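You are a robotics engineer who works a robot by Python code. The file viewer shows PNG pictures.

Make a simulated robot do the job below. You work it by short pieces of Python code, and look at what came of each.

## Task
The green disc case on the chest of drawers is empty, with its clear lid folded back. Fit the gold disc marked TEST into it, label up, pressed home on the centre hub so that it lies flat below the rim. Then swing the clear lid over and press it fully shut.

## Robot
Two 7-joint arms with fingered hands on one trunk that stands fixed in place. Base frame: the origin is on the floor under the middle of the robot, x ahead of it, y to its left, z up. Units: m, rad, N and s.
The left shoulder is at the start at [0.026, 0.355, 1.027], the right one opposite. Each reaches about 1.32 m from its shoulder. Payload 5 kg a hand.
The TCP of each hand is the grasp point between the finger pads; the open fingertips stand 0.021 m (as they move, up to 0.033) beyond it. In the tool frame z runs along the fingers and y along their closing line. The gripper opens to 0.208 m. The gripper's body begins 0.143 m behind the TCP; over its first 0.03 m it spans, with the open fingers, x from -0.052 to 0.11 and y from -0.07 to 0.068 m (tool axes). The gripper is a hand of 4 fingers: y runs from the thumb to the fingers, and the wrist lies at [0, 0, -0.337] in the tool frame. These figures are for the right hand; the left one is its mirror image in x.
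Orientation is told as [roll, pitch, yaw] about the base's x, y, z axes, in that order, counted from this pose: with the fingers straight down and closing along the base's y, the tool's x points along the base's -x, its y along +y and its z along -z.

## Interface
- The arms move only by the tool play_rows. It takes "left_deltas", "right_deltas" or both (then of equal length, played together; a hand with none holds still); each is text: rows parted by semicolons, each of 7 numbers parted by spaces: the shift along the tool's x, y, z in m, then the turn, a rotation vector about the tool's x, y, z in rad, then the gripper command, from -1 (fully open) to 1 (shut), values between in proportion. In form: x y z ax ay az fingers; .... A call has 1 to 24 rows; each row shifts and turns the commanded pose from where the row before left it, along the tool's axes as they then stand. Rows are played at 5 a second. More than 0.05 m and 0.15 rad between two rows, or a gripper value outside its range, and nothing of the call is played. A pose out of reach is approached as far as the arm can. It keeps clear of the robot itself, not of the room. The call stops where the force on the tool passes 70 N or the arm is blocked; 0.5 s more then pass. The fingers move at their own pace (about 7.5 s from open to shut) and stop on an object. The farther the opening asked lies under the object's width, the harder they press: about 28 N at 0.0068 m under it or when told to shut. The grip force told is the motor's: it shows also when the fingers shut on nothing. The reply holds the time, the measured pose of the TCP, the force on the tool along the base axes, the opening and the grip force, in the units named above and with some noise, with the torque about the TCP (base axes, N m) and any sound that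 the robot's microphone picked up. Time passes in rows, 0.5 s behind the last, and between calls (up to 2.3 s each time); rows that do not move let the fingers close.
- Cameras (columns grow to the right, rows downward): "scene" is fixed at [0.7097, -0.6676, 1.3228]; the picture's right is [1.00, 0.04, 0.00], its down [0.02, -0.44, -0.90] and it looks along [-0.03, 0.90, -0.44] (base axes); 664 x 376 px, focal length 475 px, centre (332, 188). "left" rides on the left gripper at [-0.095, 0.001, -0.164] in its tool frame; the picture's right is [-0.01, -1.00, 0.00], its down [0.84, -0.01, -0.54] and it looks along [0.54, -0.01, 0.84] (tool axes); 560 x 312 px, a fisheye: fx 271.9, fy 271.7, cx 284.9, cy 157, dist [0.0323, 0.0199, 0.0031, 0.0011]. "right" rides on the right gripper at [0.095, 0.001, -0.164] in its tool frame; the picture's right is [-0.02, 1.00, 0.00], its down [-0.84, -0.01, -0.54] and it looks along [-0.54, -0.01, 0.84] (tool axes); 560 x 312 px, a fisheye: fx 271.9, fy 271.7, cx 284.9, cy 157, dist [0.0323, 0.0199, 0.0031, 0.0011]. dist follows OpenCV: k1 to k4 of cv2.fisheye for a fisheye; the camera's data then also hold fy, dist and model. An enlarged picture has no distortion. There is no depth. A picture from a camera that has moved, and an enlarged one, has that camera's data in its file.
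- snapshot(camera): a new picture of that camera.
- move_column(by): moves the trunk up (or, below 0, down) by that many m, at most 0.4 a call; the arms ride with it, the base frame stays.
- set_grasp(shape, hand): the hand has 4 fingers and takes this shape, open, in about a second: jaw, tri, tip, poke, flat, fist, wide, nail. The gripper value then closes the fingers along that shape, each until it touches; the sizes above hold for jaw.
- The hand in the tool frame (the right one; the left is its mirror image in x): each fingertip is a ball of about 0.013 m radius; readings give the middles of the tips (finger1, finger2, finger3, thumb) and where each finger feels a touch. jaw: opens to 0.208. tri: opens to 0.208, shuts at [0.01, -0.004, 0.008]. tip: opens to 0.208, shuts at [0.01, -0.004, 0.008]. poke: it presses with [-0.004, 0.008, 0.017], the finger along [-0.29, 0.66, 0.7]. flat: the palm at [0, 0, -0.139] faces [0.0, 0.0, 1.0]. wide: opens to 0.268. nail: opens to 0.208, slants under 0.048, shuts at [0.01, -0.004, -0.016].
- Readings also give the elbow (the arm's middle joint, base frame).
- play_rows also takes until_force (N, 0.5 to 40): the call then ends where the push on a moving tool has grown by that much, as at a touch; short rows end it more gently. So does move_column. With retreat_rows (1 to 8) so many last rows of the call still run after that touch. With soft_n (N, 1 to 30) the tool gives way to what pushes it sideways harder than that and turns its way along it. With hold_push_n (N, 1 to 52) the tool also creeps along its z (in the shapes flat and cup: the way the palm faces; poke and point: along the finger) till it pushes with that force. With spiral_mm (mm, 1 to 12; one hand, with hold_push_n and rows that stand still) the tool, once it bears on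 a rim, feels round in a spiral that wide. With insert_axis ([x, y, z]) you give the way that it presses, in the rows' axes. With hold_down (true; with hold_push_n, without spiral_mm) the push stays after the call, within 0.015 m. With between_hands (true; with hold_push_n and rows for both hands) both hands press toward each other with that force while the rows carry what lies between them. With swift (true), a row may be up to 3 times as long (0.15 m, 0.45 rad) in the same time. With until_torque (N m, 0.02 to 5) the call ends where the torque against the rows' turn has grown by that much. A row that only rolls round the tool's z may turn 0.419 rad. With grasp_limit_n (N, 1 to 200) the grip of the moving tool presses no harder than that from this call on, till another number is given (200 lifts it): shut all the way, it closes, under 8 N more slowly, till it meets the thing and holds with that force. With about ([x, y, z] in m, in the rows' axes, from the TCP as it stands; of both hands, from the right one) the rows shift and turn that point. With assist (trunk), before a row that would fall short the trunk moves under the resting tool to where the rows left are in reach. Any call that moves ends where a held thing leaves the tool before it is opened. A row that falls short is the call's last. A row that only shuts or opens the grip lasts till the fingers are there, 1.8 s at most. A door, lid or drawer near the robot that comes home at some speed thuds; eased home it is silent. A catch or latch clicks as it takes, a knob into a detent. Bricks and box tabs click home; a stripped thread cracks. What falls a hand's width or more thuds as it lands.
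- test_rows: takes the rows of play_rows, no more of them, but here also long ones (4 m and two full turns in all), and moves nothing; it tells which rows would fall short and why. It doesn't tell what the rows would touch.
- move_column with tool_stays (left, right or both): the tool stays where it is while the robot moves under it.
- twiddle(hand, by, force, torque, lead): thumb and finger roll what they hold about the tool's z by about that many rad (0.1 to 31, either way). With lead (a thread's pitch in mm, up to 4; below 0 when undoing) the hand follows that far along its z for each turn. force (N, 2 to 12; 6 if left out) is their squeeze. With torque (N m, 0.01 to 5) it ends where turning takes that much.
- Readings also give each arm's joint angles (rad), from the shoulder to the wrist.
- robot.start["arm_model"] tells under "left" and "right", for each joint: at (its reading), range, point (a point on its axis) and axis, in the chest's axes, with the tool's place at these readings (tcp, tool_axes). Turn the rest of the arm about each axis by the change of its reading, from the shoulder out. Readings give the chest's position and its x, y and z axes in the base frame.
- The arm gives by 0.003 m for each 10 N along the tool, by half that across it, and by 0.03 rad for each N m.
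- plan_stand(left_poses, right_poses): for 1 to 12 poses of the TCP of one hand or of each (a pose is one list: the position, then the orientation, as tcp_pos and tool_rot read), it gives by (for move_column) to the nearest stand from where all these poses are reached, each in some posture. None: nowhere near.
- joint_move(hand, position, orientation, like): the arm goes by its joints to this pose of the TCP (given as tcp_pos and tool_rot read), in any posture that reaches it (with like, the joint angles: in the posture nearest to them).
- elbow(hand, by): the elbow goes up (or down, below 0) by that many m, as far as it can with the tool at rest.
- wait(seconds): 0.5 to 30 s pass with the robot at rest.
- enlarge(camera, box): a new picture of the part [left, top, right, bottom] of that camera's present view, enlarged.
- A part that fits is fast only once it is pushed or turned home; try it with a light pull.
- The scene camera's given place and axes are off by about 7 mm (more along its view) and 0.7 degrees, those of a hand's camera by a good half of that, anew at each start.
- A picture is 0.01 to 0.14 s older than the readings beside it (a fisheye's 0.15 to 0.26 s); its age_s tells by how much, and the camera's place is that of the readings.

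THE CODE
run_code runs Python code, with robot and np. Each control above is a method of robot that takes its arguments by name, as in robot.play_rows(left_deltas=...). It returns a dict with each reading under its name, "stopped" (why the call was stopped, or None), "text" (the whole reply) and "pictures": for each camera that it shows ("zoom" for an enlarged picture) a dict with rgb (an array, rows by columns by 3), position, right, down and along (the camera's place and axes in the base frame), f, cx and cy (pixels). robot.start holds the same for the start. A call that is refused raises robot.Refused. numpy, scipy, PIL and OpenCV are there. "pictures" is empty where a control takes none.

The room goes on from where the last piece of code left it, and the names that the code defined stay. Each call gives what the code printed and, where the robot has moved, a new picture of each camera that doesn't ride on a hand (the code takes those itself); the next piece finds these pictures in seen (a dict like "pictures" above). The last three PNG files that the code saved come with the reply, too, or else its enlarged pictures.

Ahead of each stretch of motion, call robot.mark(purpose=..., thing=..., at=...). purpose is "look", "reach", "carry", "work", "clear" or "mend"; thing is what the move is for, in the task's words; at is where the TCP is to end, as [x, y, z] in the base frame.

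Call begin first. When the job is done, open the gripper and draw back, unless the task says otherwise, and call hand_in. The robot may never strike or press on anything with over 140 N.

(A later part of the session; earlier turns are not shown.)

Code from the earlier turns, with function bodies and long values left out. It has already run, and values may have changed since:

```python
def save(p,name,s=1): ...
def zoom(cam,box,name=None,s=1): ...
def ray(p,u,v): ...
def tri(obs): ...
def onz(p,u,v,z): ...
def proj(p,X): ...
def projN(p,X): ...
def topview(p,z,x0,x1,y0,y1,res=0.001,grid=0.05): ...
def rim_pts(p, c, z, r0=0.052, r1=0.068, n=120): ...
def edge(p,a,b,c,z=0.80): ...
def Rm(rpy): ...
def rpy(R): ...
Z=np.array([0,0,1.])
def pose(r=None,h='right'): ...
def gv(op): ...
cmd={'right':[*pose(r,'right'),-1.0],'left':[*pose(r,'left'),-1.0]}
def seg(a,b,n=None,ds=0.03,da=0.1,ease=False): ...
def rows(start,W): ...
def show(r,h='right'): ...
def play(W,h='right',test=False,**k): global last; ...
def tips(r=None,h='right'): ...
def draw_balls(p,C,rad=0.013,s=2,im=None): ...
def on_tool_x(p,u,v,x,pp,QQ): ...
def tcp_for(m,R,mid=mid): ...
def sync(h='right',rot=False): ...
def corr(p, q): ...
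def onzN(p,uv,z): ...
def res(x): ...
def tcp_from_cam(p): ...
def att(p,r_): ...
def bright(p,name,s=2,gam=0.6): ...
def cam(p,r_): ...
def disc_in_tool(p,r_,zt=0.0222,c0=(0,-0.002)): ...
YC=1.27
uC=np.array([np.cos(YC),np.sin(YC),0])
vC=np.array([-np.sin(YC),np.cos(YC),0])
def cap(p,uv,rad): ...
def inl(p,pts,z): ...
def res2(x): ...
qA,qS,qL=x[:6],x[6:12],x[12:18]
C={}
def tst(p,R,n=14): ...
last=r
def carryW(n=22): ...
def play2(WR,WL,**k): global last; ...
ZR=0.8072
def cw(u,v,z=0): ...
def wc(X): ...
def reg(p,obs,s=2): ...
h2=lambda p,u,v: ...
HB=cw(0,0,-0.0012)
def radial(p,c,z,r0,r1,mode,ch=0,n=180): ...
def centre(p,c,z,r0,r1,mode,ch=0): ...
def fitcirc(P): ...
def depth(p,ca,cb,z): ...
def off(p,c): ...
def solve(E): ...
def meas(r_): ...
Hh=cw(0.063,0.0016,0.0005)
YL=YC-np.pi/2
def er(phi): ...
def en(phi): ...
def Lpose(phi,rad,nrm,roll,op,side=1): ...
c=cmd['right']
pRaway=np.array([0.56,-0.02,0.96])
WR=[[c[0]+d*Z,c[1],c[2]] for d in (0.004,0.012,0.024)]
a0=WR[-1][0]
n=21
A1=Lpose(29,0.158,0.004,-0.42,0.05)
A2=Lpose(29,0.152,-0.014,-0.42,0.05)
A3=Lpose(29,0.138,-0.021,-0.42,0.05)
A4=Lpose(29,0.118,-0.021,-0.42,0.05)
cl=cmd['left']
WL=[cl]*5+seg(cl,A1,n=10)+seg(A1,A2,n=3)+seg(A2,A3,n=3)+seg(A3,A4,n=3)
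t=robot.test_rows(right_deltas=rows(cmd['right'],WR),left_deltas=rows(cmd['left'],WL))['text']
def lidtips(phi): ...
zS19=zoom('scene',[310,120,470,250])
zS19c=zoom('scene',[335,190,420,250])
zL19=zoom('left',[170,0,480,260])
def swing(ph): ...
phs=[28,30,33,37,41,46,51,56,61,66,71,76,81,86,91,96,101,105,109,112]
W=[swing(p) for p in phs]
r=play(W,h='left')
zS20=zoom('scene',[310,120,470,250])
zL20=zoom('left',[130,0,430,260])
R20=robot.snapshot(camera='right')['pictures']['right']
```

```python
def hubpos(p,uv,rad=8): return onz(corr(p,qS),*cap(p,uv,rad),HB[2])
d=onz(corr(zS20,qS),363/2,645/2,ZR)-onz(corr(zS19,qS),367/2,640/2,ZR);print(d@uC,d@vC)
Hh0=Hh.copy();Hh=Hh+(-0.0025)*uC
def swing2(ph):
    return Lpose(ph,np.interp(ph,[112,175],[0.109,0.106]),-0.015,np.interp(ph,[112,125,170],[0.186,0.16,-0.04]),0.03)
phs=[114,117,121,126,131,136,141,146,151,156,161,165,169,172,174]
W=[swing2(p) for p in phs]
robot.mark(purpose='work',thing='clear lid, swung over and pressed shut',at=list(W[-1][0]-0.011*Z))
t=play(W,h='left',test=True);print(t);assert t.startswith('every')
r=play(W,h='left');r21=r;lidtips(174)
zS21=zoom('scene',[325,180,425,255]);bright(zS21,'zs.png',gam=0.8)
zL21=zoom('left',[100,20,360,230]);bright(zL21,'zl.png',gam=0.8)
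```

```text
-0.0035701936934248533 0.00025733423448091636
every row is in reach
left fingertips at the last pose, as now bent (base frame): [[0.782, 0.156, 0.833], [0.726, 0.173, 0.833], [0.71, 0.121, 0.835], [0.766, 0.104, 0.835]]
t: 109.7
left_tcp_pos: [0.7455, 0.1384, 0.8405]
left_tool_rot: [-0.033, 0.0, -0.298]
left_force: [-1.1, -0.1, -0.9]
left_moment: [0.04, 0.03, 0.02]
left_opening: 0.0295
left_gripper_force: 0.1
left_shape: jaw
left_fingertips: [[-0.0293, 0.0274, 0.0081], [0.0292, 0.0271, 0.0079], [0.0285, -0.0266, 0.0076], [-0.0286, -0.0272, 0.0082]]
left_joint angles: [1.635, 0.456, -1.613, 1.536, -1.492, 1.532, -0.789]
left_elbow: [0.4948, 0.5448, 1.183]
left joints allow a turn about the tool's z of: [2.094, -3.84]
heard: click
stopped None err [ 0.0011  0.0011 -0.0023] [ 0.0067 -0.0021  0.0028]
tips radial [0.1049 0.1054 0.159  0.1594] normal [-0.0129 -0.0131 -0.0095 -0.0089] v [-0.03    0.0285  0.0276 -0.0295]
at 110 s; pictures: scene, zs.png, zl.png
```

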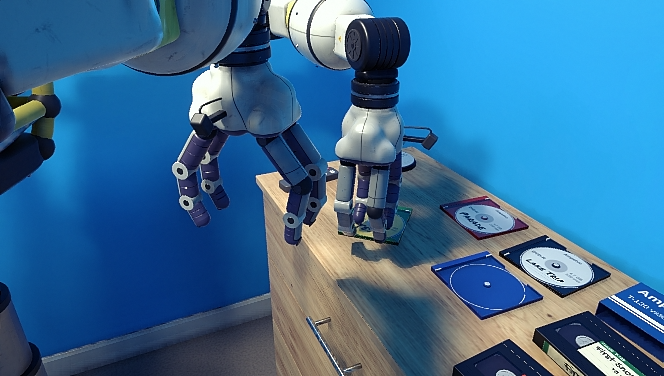

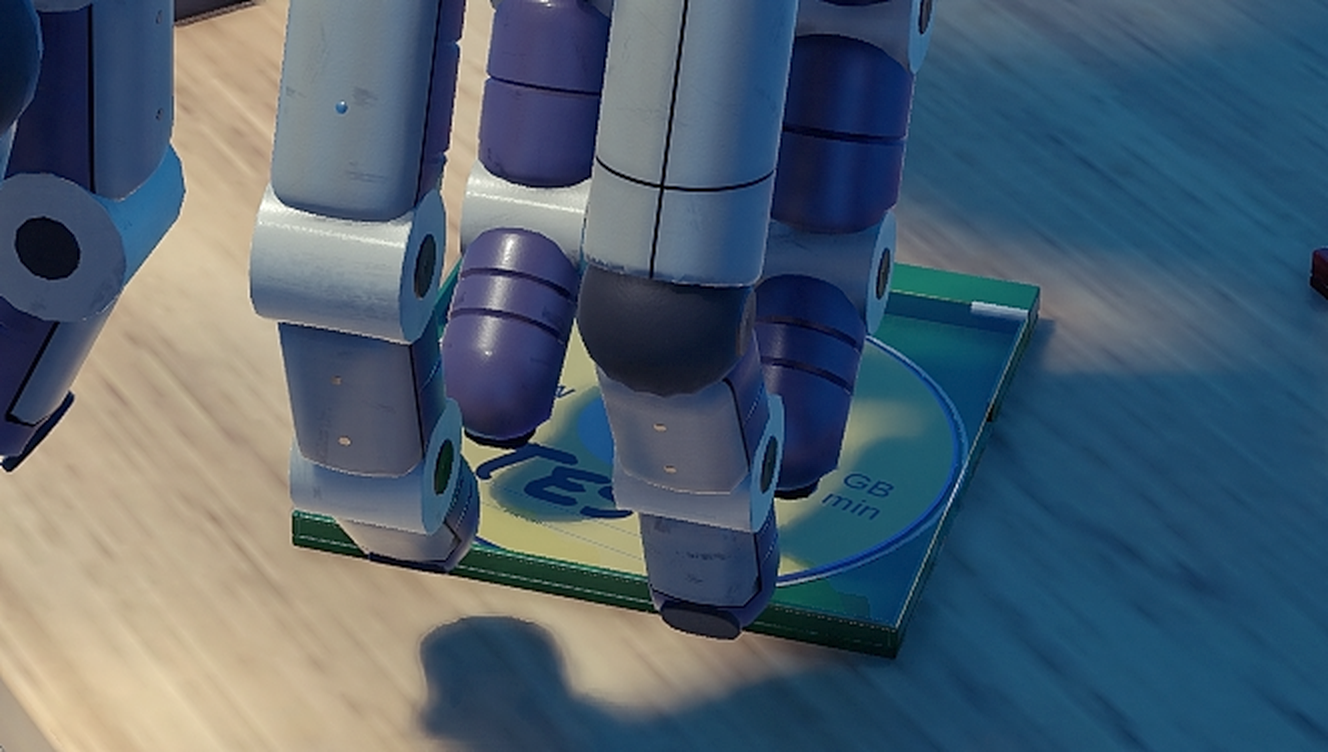

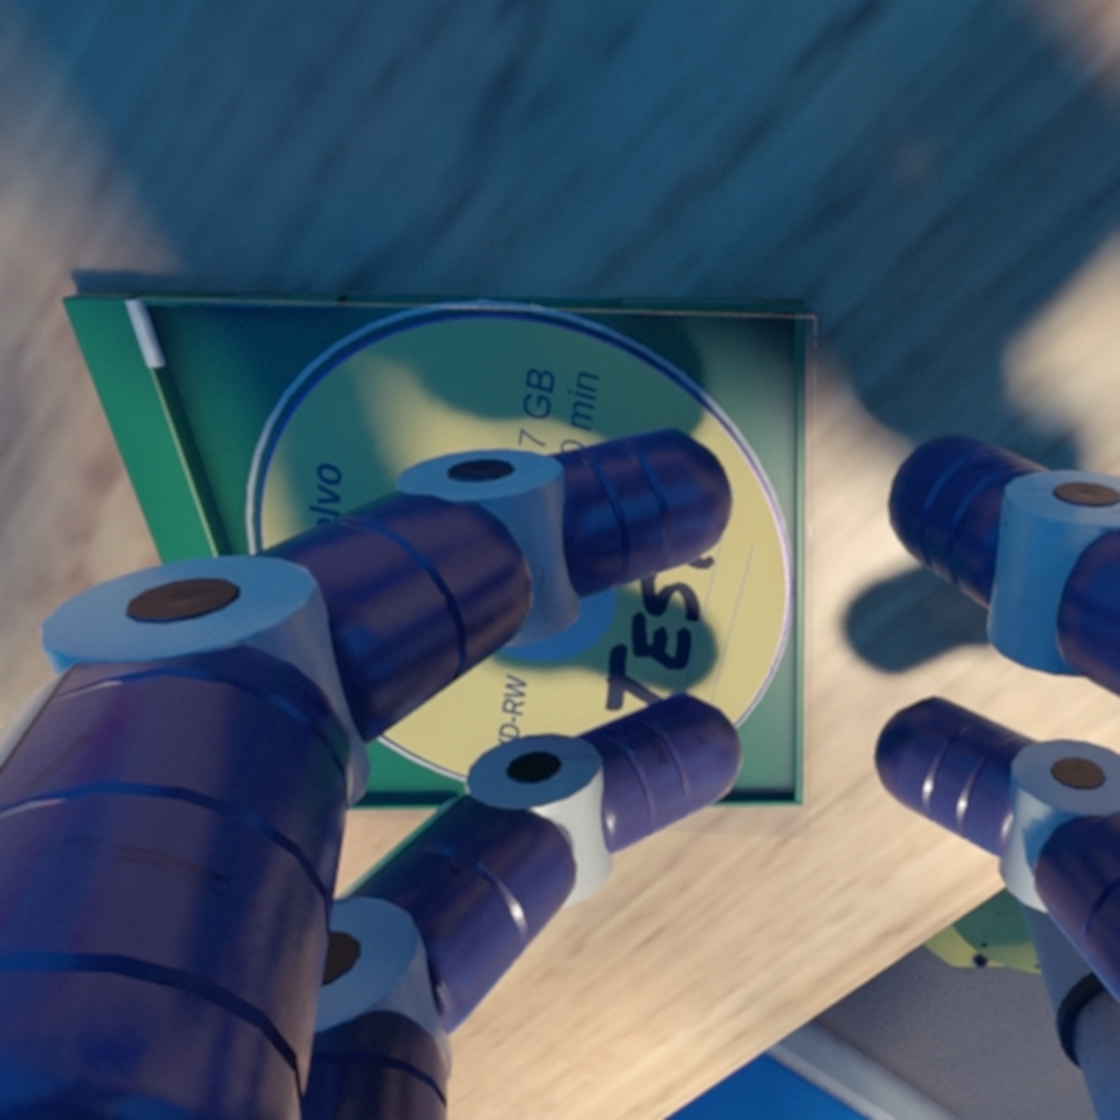

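```python
c=cmd['left']
W=seg(c,[c[0]-0.005*Z-0.001*uC,c[1],c[2]],n=3);W+=seg(W[-1],[c[0]-0.014*Z-0.001*uC,c[1],c[2]],n=10)
r=play(W,h='left',until_force=6);r22=r;print(wc(tips(r,'left')))
sync('left');c=cmd['left']
r=play([c]*6,h='left',hold_push_n=12);r23=r;print(wc(tips(r,'left')))
zS23=zoom('scene',[325,180,425,255]);bright(zS23,'zs.png',gam=0.8)
zL23=zoom('left',[100,20,360,230]);bright(zL23,'zl.png',gam=0.8)
zL23c=zoom('left',[245,35,305,95]);bright(zL23c,'zl2.png',s=1,gam=0.6)
```

```text
t: 112.4
left_tcp_pos: [0.746, 0.137, 0.8345]
left_tool_rot: [-0.033, -0.002, -0.298]
left_force: [-0.4, -0.9, 1.6]
left_moment: [0.06, 0.03, 0.02]
left_opening: 0.0296
left_gripper_force: 0.1
left_shape: jaw
left_fingertips: [[-0.0295, 0.0287, 0.0084], [0.0291, 0.027, 0.0083], [0.0285, -0.0266, 0.0076], [-0.0286, -0.0272, 0.0082]]
left_touch: [-, [0.0319, 0.0264, 0.0228], -, -]
left_joint angles: [1.641, 0.454, -1.634, 1.536, -1.489, 1.515, -0.791]
left_elbow: [0.4909, 0.5451, 1.1815]
left joints allow a turn about the tool's z of: [2.094, -3.84]
stopped in row 11 (left hand): the force on the tool changed by as much as was asked; the commanded pose now lies on the row's line, as far along as the tool got
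stopped stopped in row 11 (left hand): the force on the tool changed by as much as was asked; the commanded pose now lies on the row's line, as far along as the tool got err [0.0019 0.0006 0.0057] [ 0.0061 -0.004   0.0028]
[[-0.0424 -0.0295  0.018 ]
 [-0.0443  0.0291  0.0181]
 [-0.0978  0.0283  0.0205]
 [-0.0983 -0.0288  0.0201]]
t: 114.1
left_tcp_pos: [0.7469, 0.138, 0.8331]
left_tool_rot: [-0.025, 0.0, -0.296]
left_force: [-1.1, 1.0, 11.9]
left_mean force: [-0.87, 1.57, 10.25]
left_moment: [0.31, 0.07, 0.02]
left_opening: 0.0294
left_gripper_force: 0.0
left_shape: jaw
left_fingertips: [[-0.0289, 0.0275, 0.0077], [0.0291, 0.0268, 0.0083], [0.0285, -0.0266, 0.0076], [-0.0286, -0.0272, 0.0082]]
left_touch: [[-0.0264, 0.025, 0.0232], [0.0309, 0.0252, 0.0233], -, -]
left_joint angles: [1.641, 0.45, -1.635, 1.532, -1.492, 1.518, -0.785]
left_elbow: [0.4955, 0.5416, 1.1838]
left joints allow a turn about the tool's z of: [2.094, -3.84]
stopped None err [ 0.0009  0.001  -0.0014] [ 0.0143 -0.0044  0.0048]
[[-0.0422 -0.0294  0.0175]
 [-0.0432  0.0286  0.0169]
 [-0.0966  0.0277  0.019 ]
 [-0.0969 -0.0294  0.0184]]
at 114 s; pictures: scene, zs.png, zl.png, zl2.png
```

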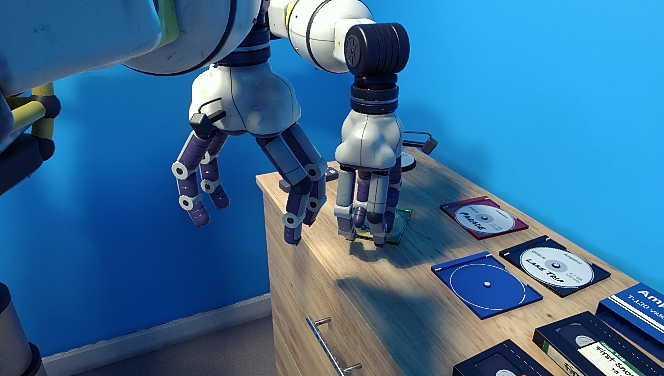

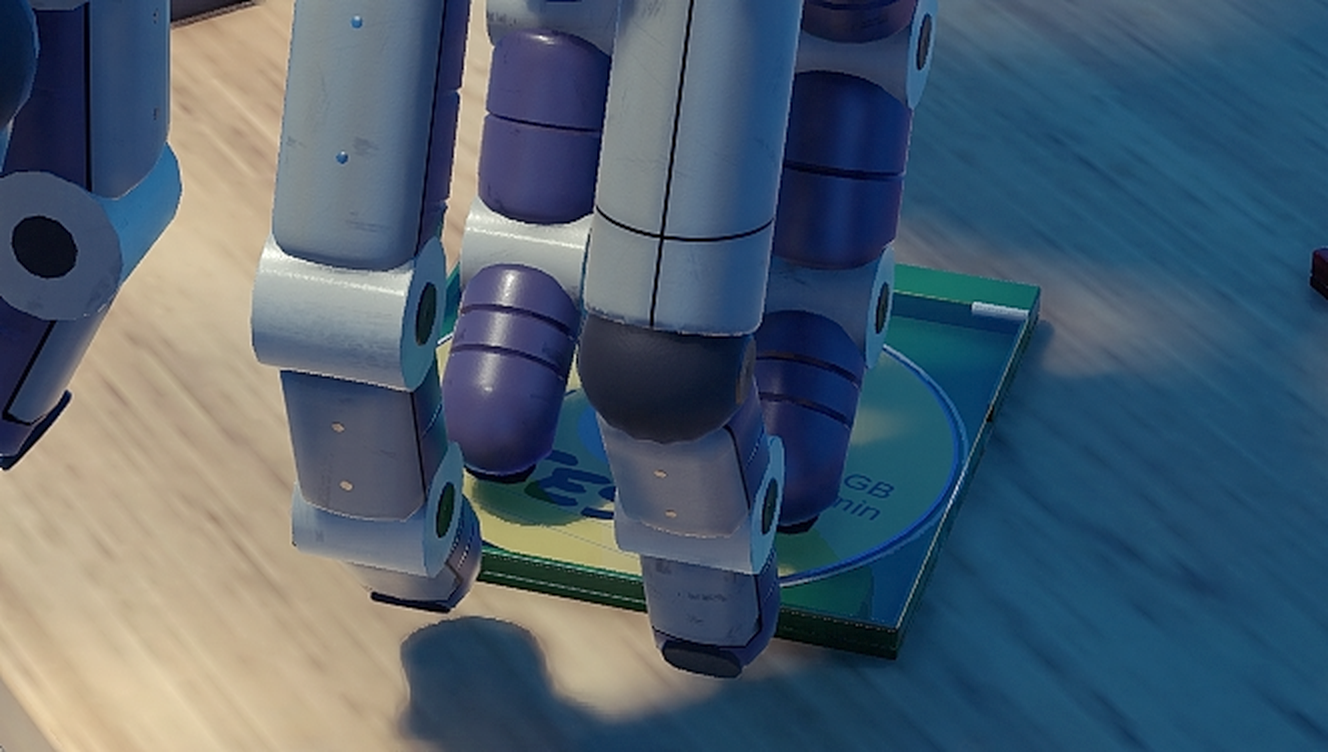

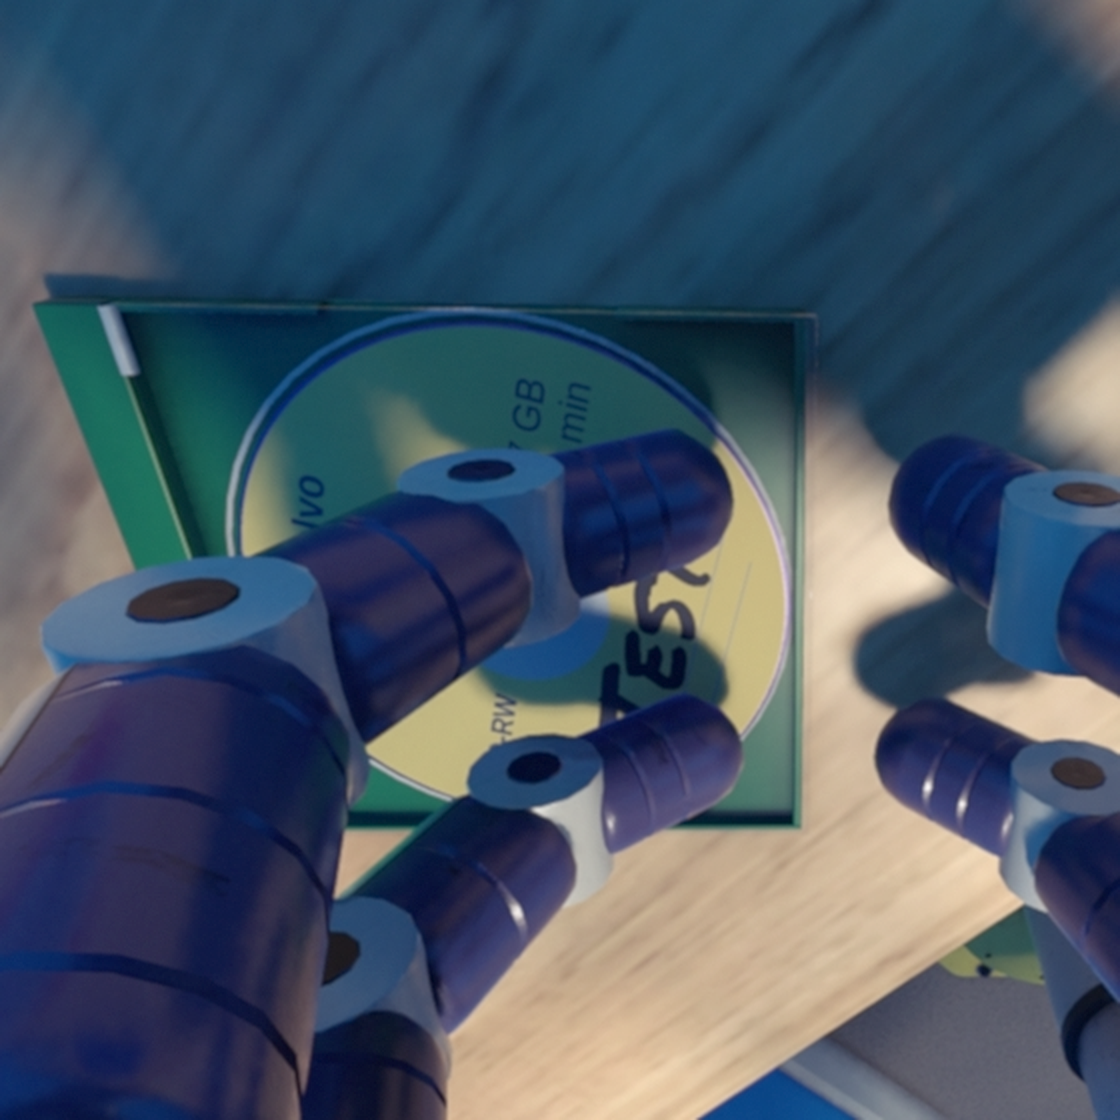

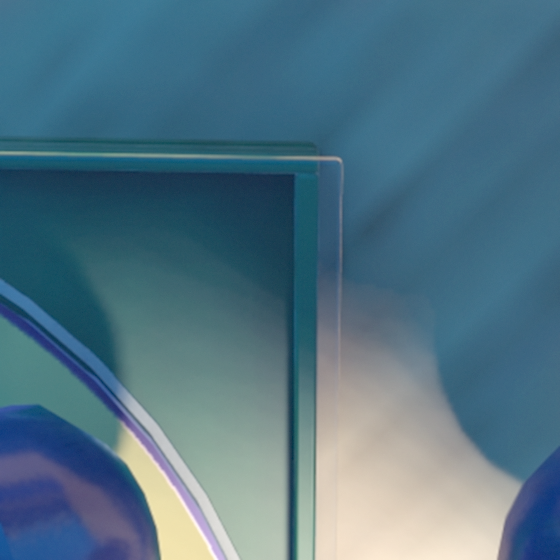

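```python
sync('left');c=cmd['left']
pe=c[0]+0.17*Z+0.13*uC
robot.mark(purpose='clear',thing='green disc case',at=list(pe))
WL=[[c[0]+d*Z,c[1],c[2]] for d in (0.004,0.012,0.024)]
a0=WL[-1][0];n=19
for i in range(1,n+1):
    s_=i/n;e=1-(1-s_)**1.5;k=a0+0.09*Z
    WL.append([(1-e)**2*a0+2*e*(1-e)*k+e*e*pe,c[1],-1.0])
cr=cmd['right'];WR=[[cr[0],cr[1],-1.0]]*len(WL)
t=robot.test_rows(right_deltas=rows(cmd['right'],WR),left_deltas=rows(cmd['left'],WL))['text'];print(t);assert t.startswith('every')
r=play2(WR,WL);r24=r
zS24=zoom('scene',[333,191,418,251]);bright(zS24,'zs.png',gam=0.8)
L24=robot.snapshot(camera='left')['pictures']['left']
u=proj(corr(L24,qL),cw(0.002,0.0016));print(u)
zL24=zoom('left',[u[0]-60,max(0,u[1]-60),u[0]+60,u[1]+60]);bright(zL24,'zl.png',gam=0.9)
R24=robot.snapshot(camera='right')['pictures']['right']
u=proj(corr(R24,qA),cw(-0.004,0.0016))
zR24=zoom('right',[u[0]-48,u[1]-42,u[0]+48,u[1]+42]);bright(zR24,'zr.png',gam=0.9)
```

```text
every row is in reach
left fingertips at the last pose, as now bent (base frame): [[0.82, 0.278, 0.989], [0.764, 0.295, 0.989], [0.749, 0.244, 0.991], [0.804, 0.227, 0.991]]
right fingertips at the last pose, as now bent (base frame): [[0.477, -0.026, 0.94], [0.494, 0.029, 0.941], [0.643, -0.017, 0.941], [0.626, -0.073, 0.94]]
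right err [ 0.0012 -0.0007 -0.0104] [ 0.0045 -0.0024  0.001 ]
left err [-0.0015 -0.001  -0.0048] [-0.0004  0.0022  0.0038]
t: 119.0
left_tcp_pos: [0.7839, 0.2612, 0.9983]
left_tool_rot: [-0.041, 0.002, -0.297]
left_force: [-0.5, -0.5, -0.2]
left_moment: [0.05, 0.01, -0.02]
left_opening: 0.2074
left_gripper_force: 0.1
left_shape: jaw
left_fingertips: [[-0.0291, 0.1171, 0.0076], [0.0289, 0.1165, 0.0094], [0.0285, -0.1164, 0.008], [-0.0287, -0.1177, 0.0082]]
left_joint angles: [1.789, 0.572, -1.546, 1.415, -1.375, 1.717, -1.004]
left_elbow: [0.458, 0.5986, 1.2519]
right_tcp_pos: [0.5612, -0.0207, 0.9496]
right_tool_rot: [-0.003, -0.008, 1.271]
right_force: [-0.2, -0.2, -0.7]
right_moment: [-0.02, -0.01, 0.01]
right_opening: 0.2073
right_gripper_force: 0.1
right_shape: tip
right_fingertips: [[0.0286, 0.1159, 0.0078], [-0.0287, 0.1166, 0.0087], [-0.0291, -0.1161, 0.0082], [0.0301, -0.117, 0.0082]]
right_joint angles: [1.843, 0.342, -1.602, 1.861, -1.316, 1.55, 1.813]
right_elbow: [0.4955, -0.4899, 1.2844]
left joints allow a turn about the tool's z of: [1.92, -4.014]
right joints allow a turn about the tool's z of: [1.222, -4.712]
trunk travel left (down, up): [-0.532, 0.089]
chest position: [0.0016, 0.0001, 1.1539]
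chest axes: [[1.0, 0.0, -0.0024], [0.0, 1.0, 0.0], [0.0024, 0.0, 1.0]]
[318.3234  75.4503]
at 119 s; pictures: scene, zs.png, zl.png, zr.png
```

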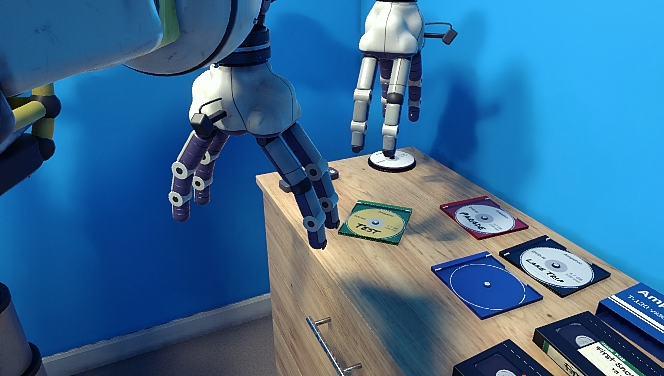

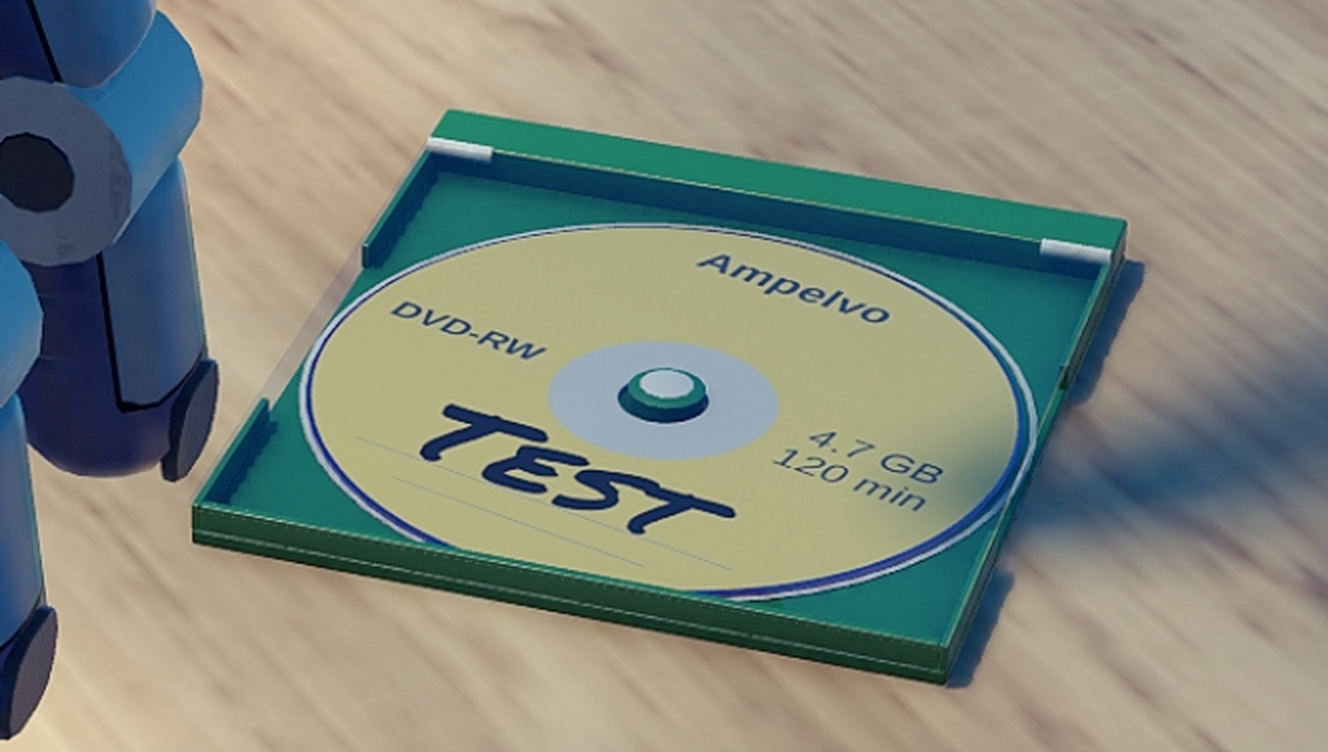

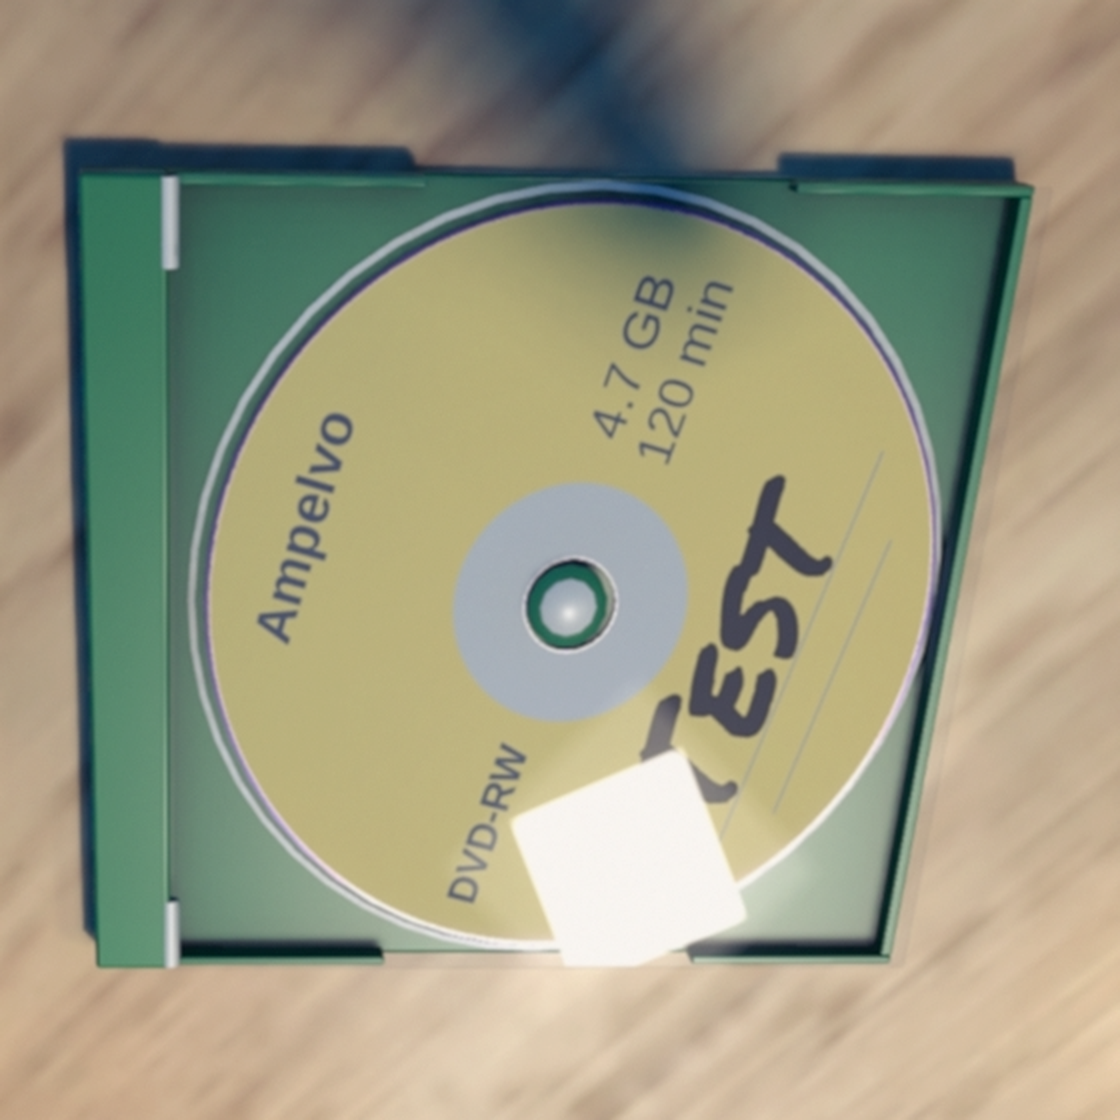

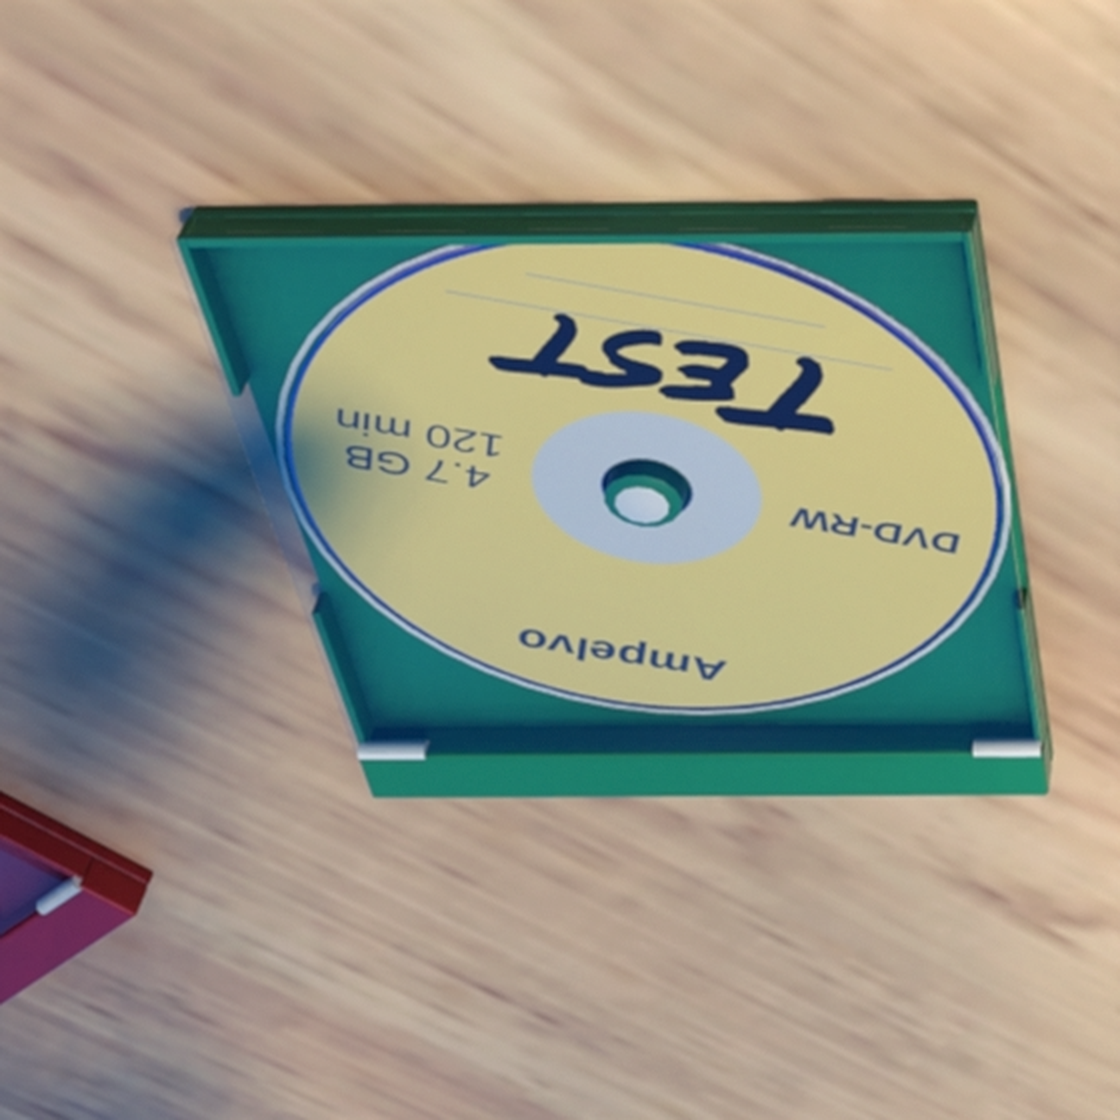

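```python
z=HB[2];E=[]
for p,uv in ((corr(zS24,qS),(333,191.5)),(corr(zL24,qL),(284,303)),(corr(zR24,qA),(321,252))): E.append(off(p,onz(p,*uv,z)))
solve(E)
X=onz(corr(zR24,qA),90,119,ZR);u=proj(corr(R24,qA),X+0.015*uC)
bright(zoom('right',[u[0]-22,u[1]-22,u[0]+22,u[1]+22]),'zr.png',gam=0.8)
bright(zoom('scene',[335,205,410,250]),'zs.png',gam=0.6)
bright(zoom('scene',[470,280,550,325]),'zb.png',gam=0.6)
```

```text
[0.7637 0.2009 0.0045] 5.83304484081202e-05 [0.7629 0.1959 0.0191] 9.680901467534059e-05
[0.7657 0.201  0.0046] 3.3110143605294146e-05 [0.7659 0.2006 0.0191] 7.248225567784393e-05
[0.7597 0.2011 0.0045] 5.801467324129854e-05 [0.7571 0.1978 0.0191] 7.220217816371506e-05
dx dy depth mm [-0.5634 -0.6453  2.5933] [ 0.0119  0.0403 -0.014   0.0287  0.0021 -0.069 ]
at 119 s; pictures: zr.png, zs.png, zb.png
```

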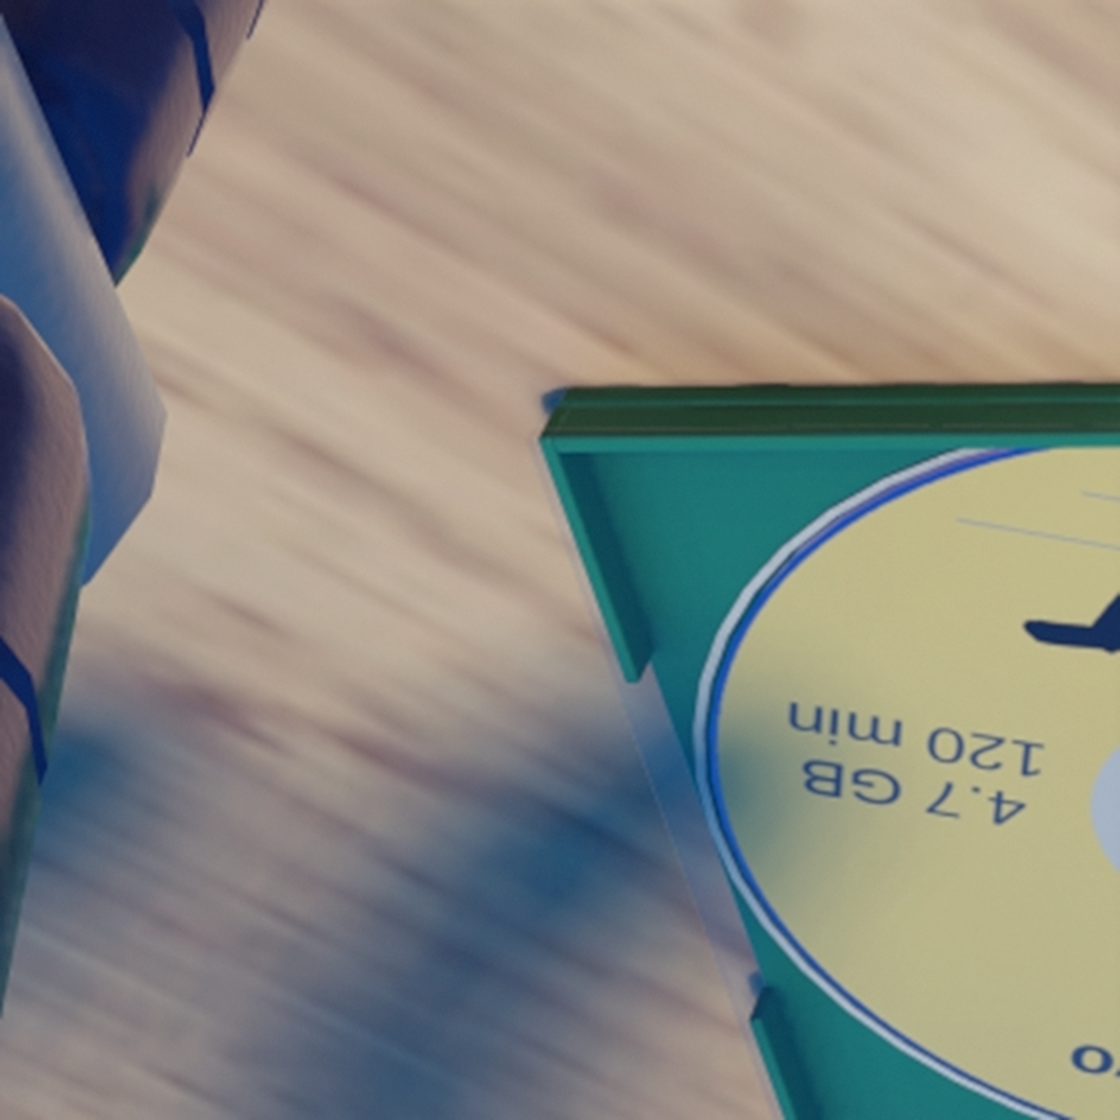

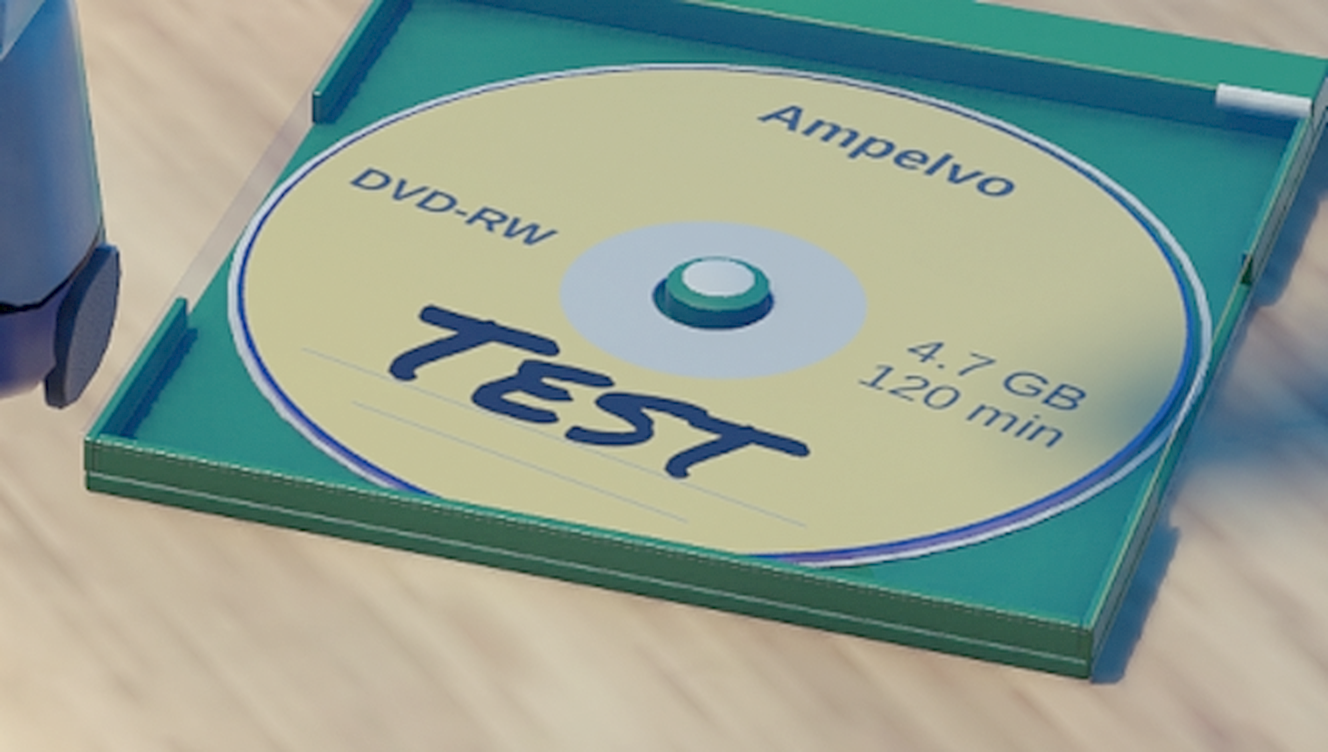

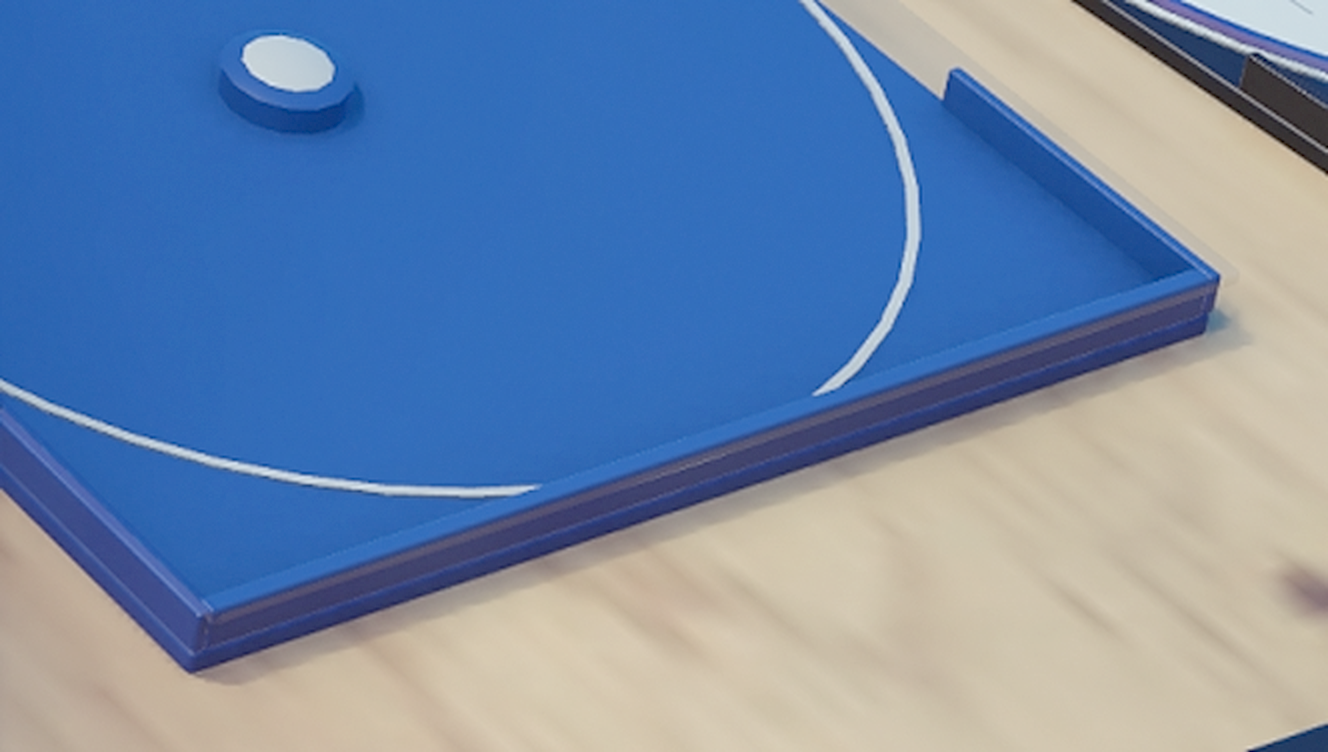

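Request:
hand_in()

```text
Handed in.
```

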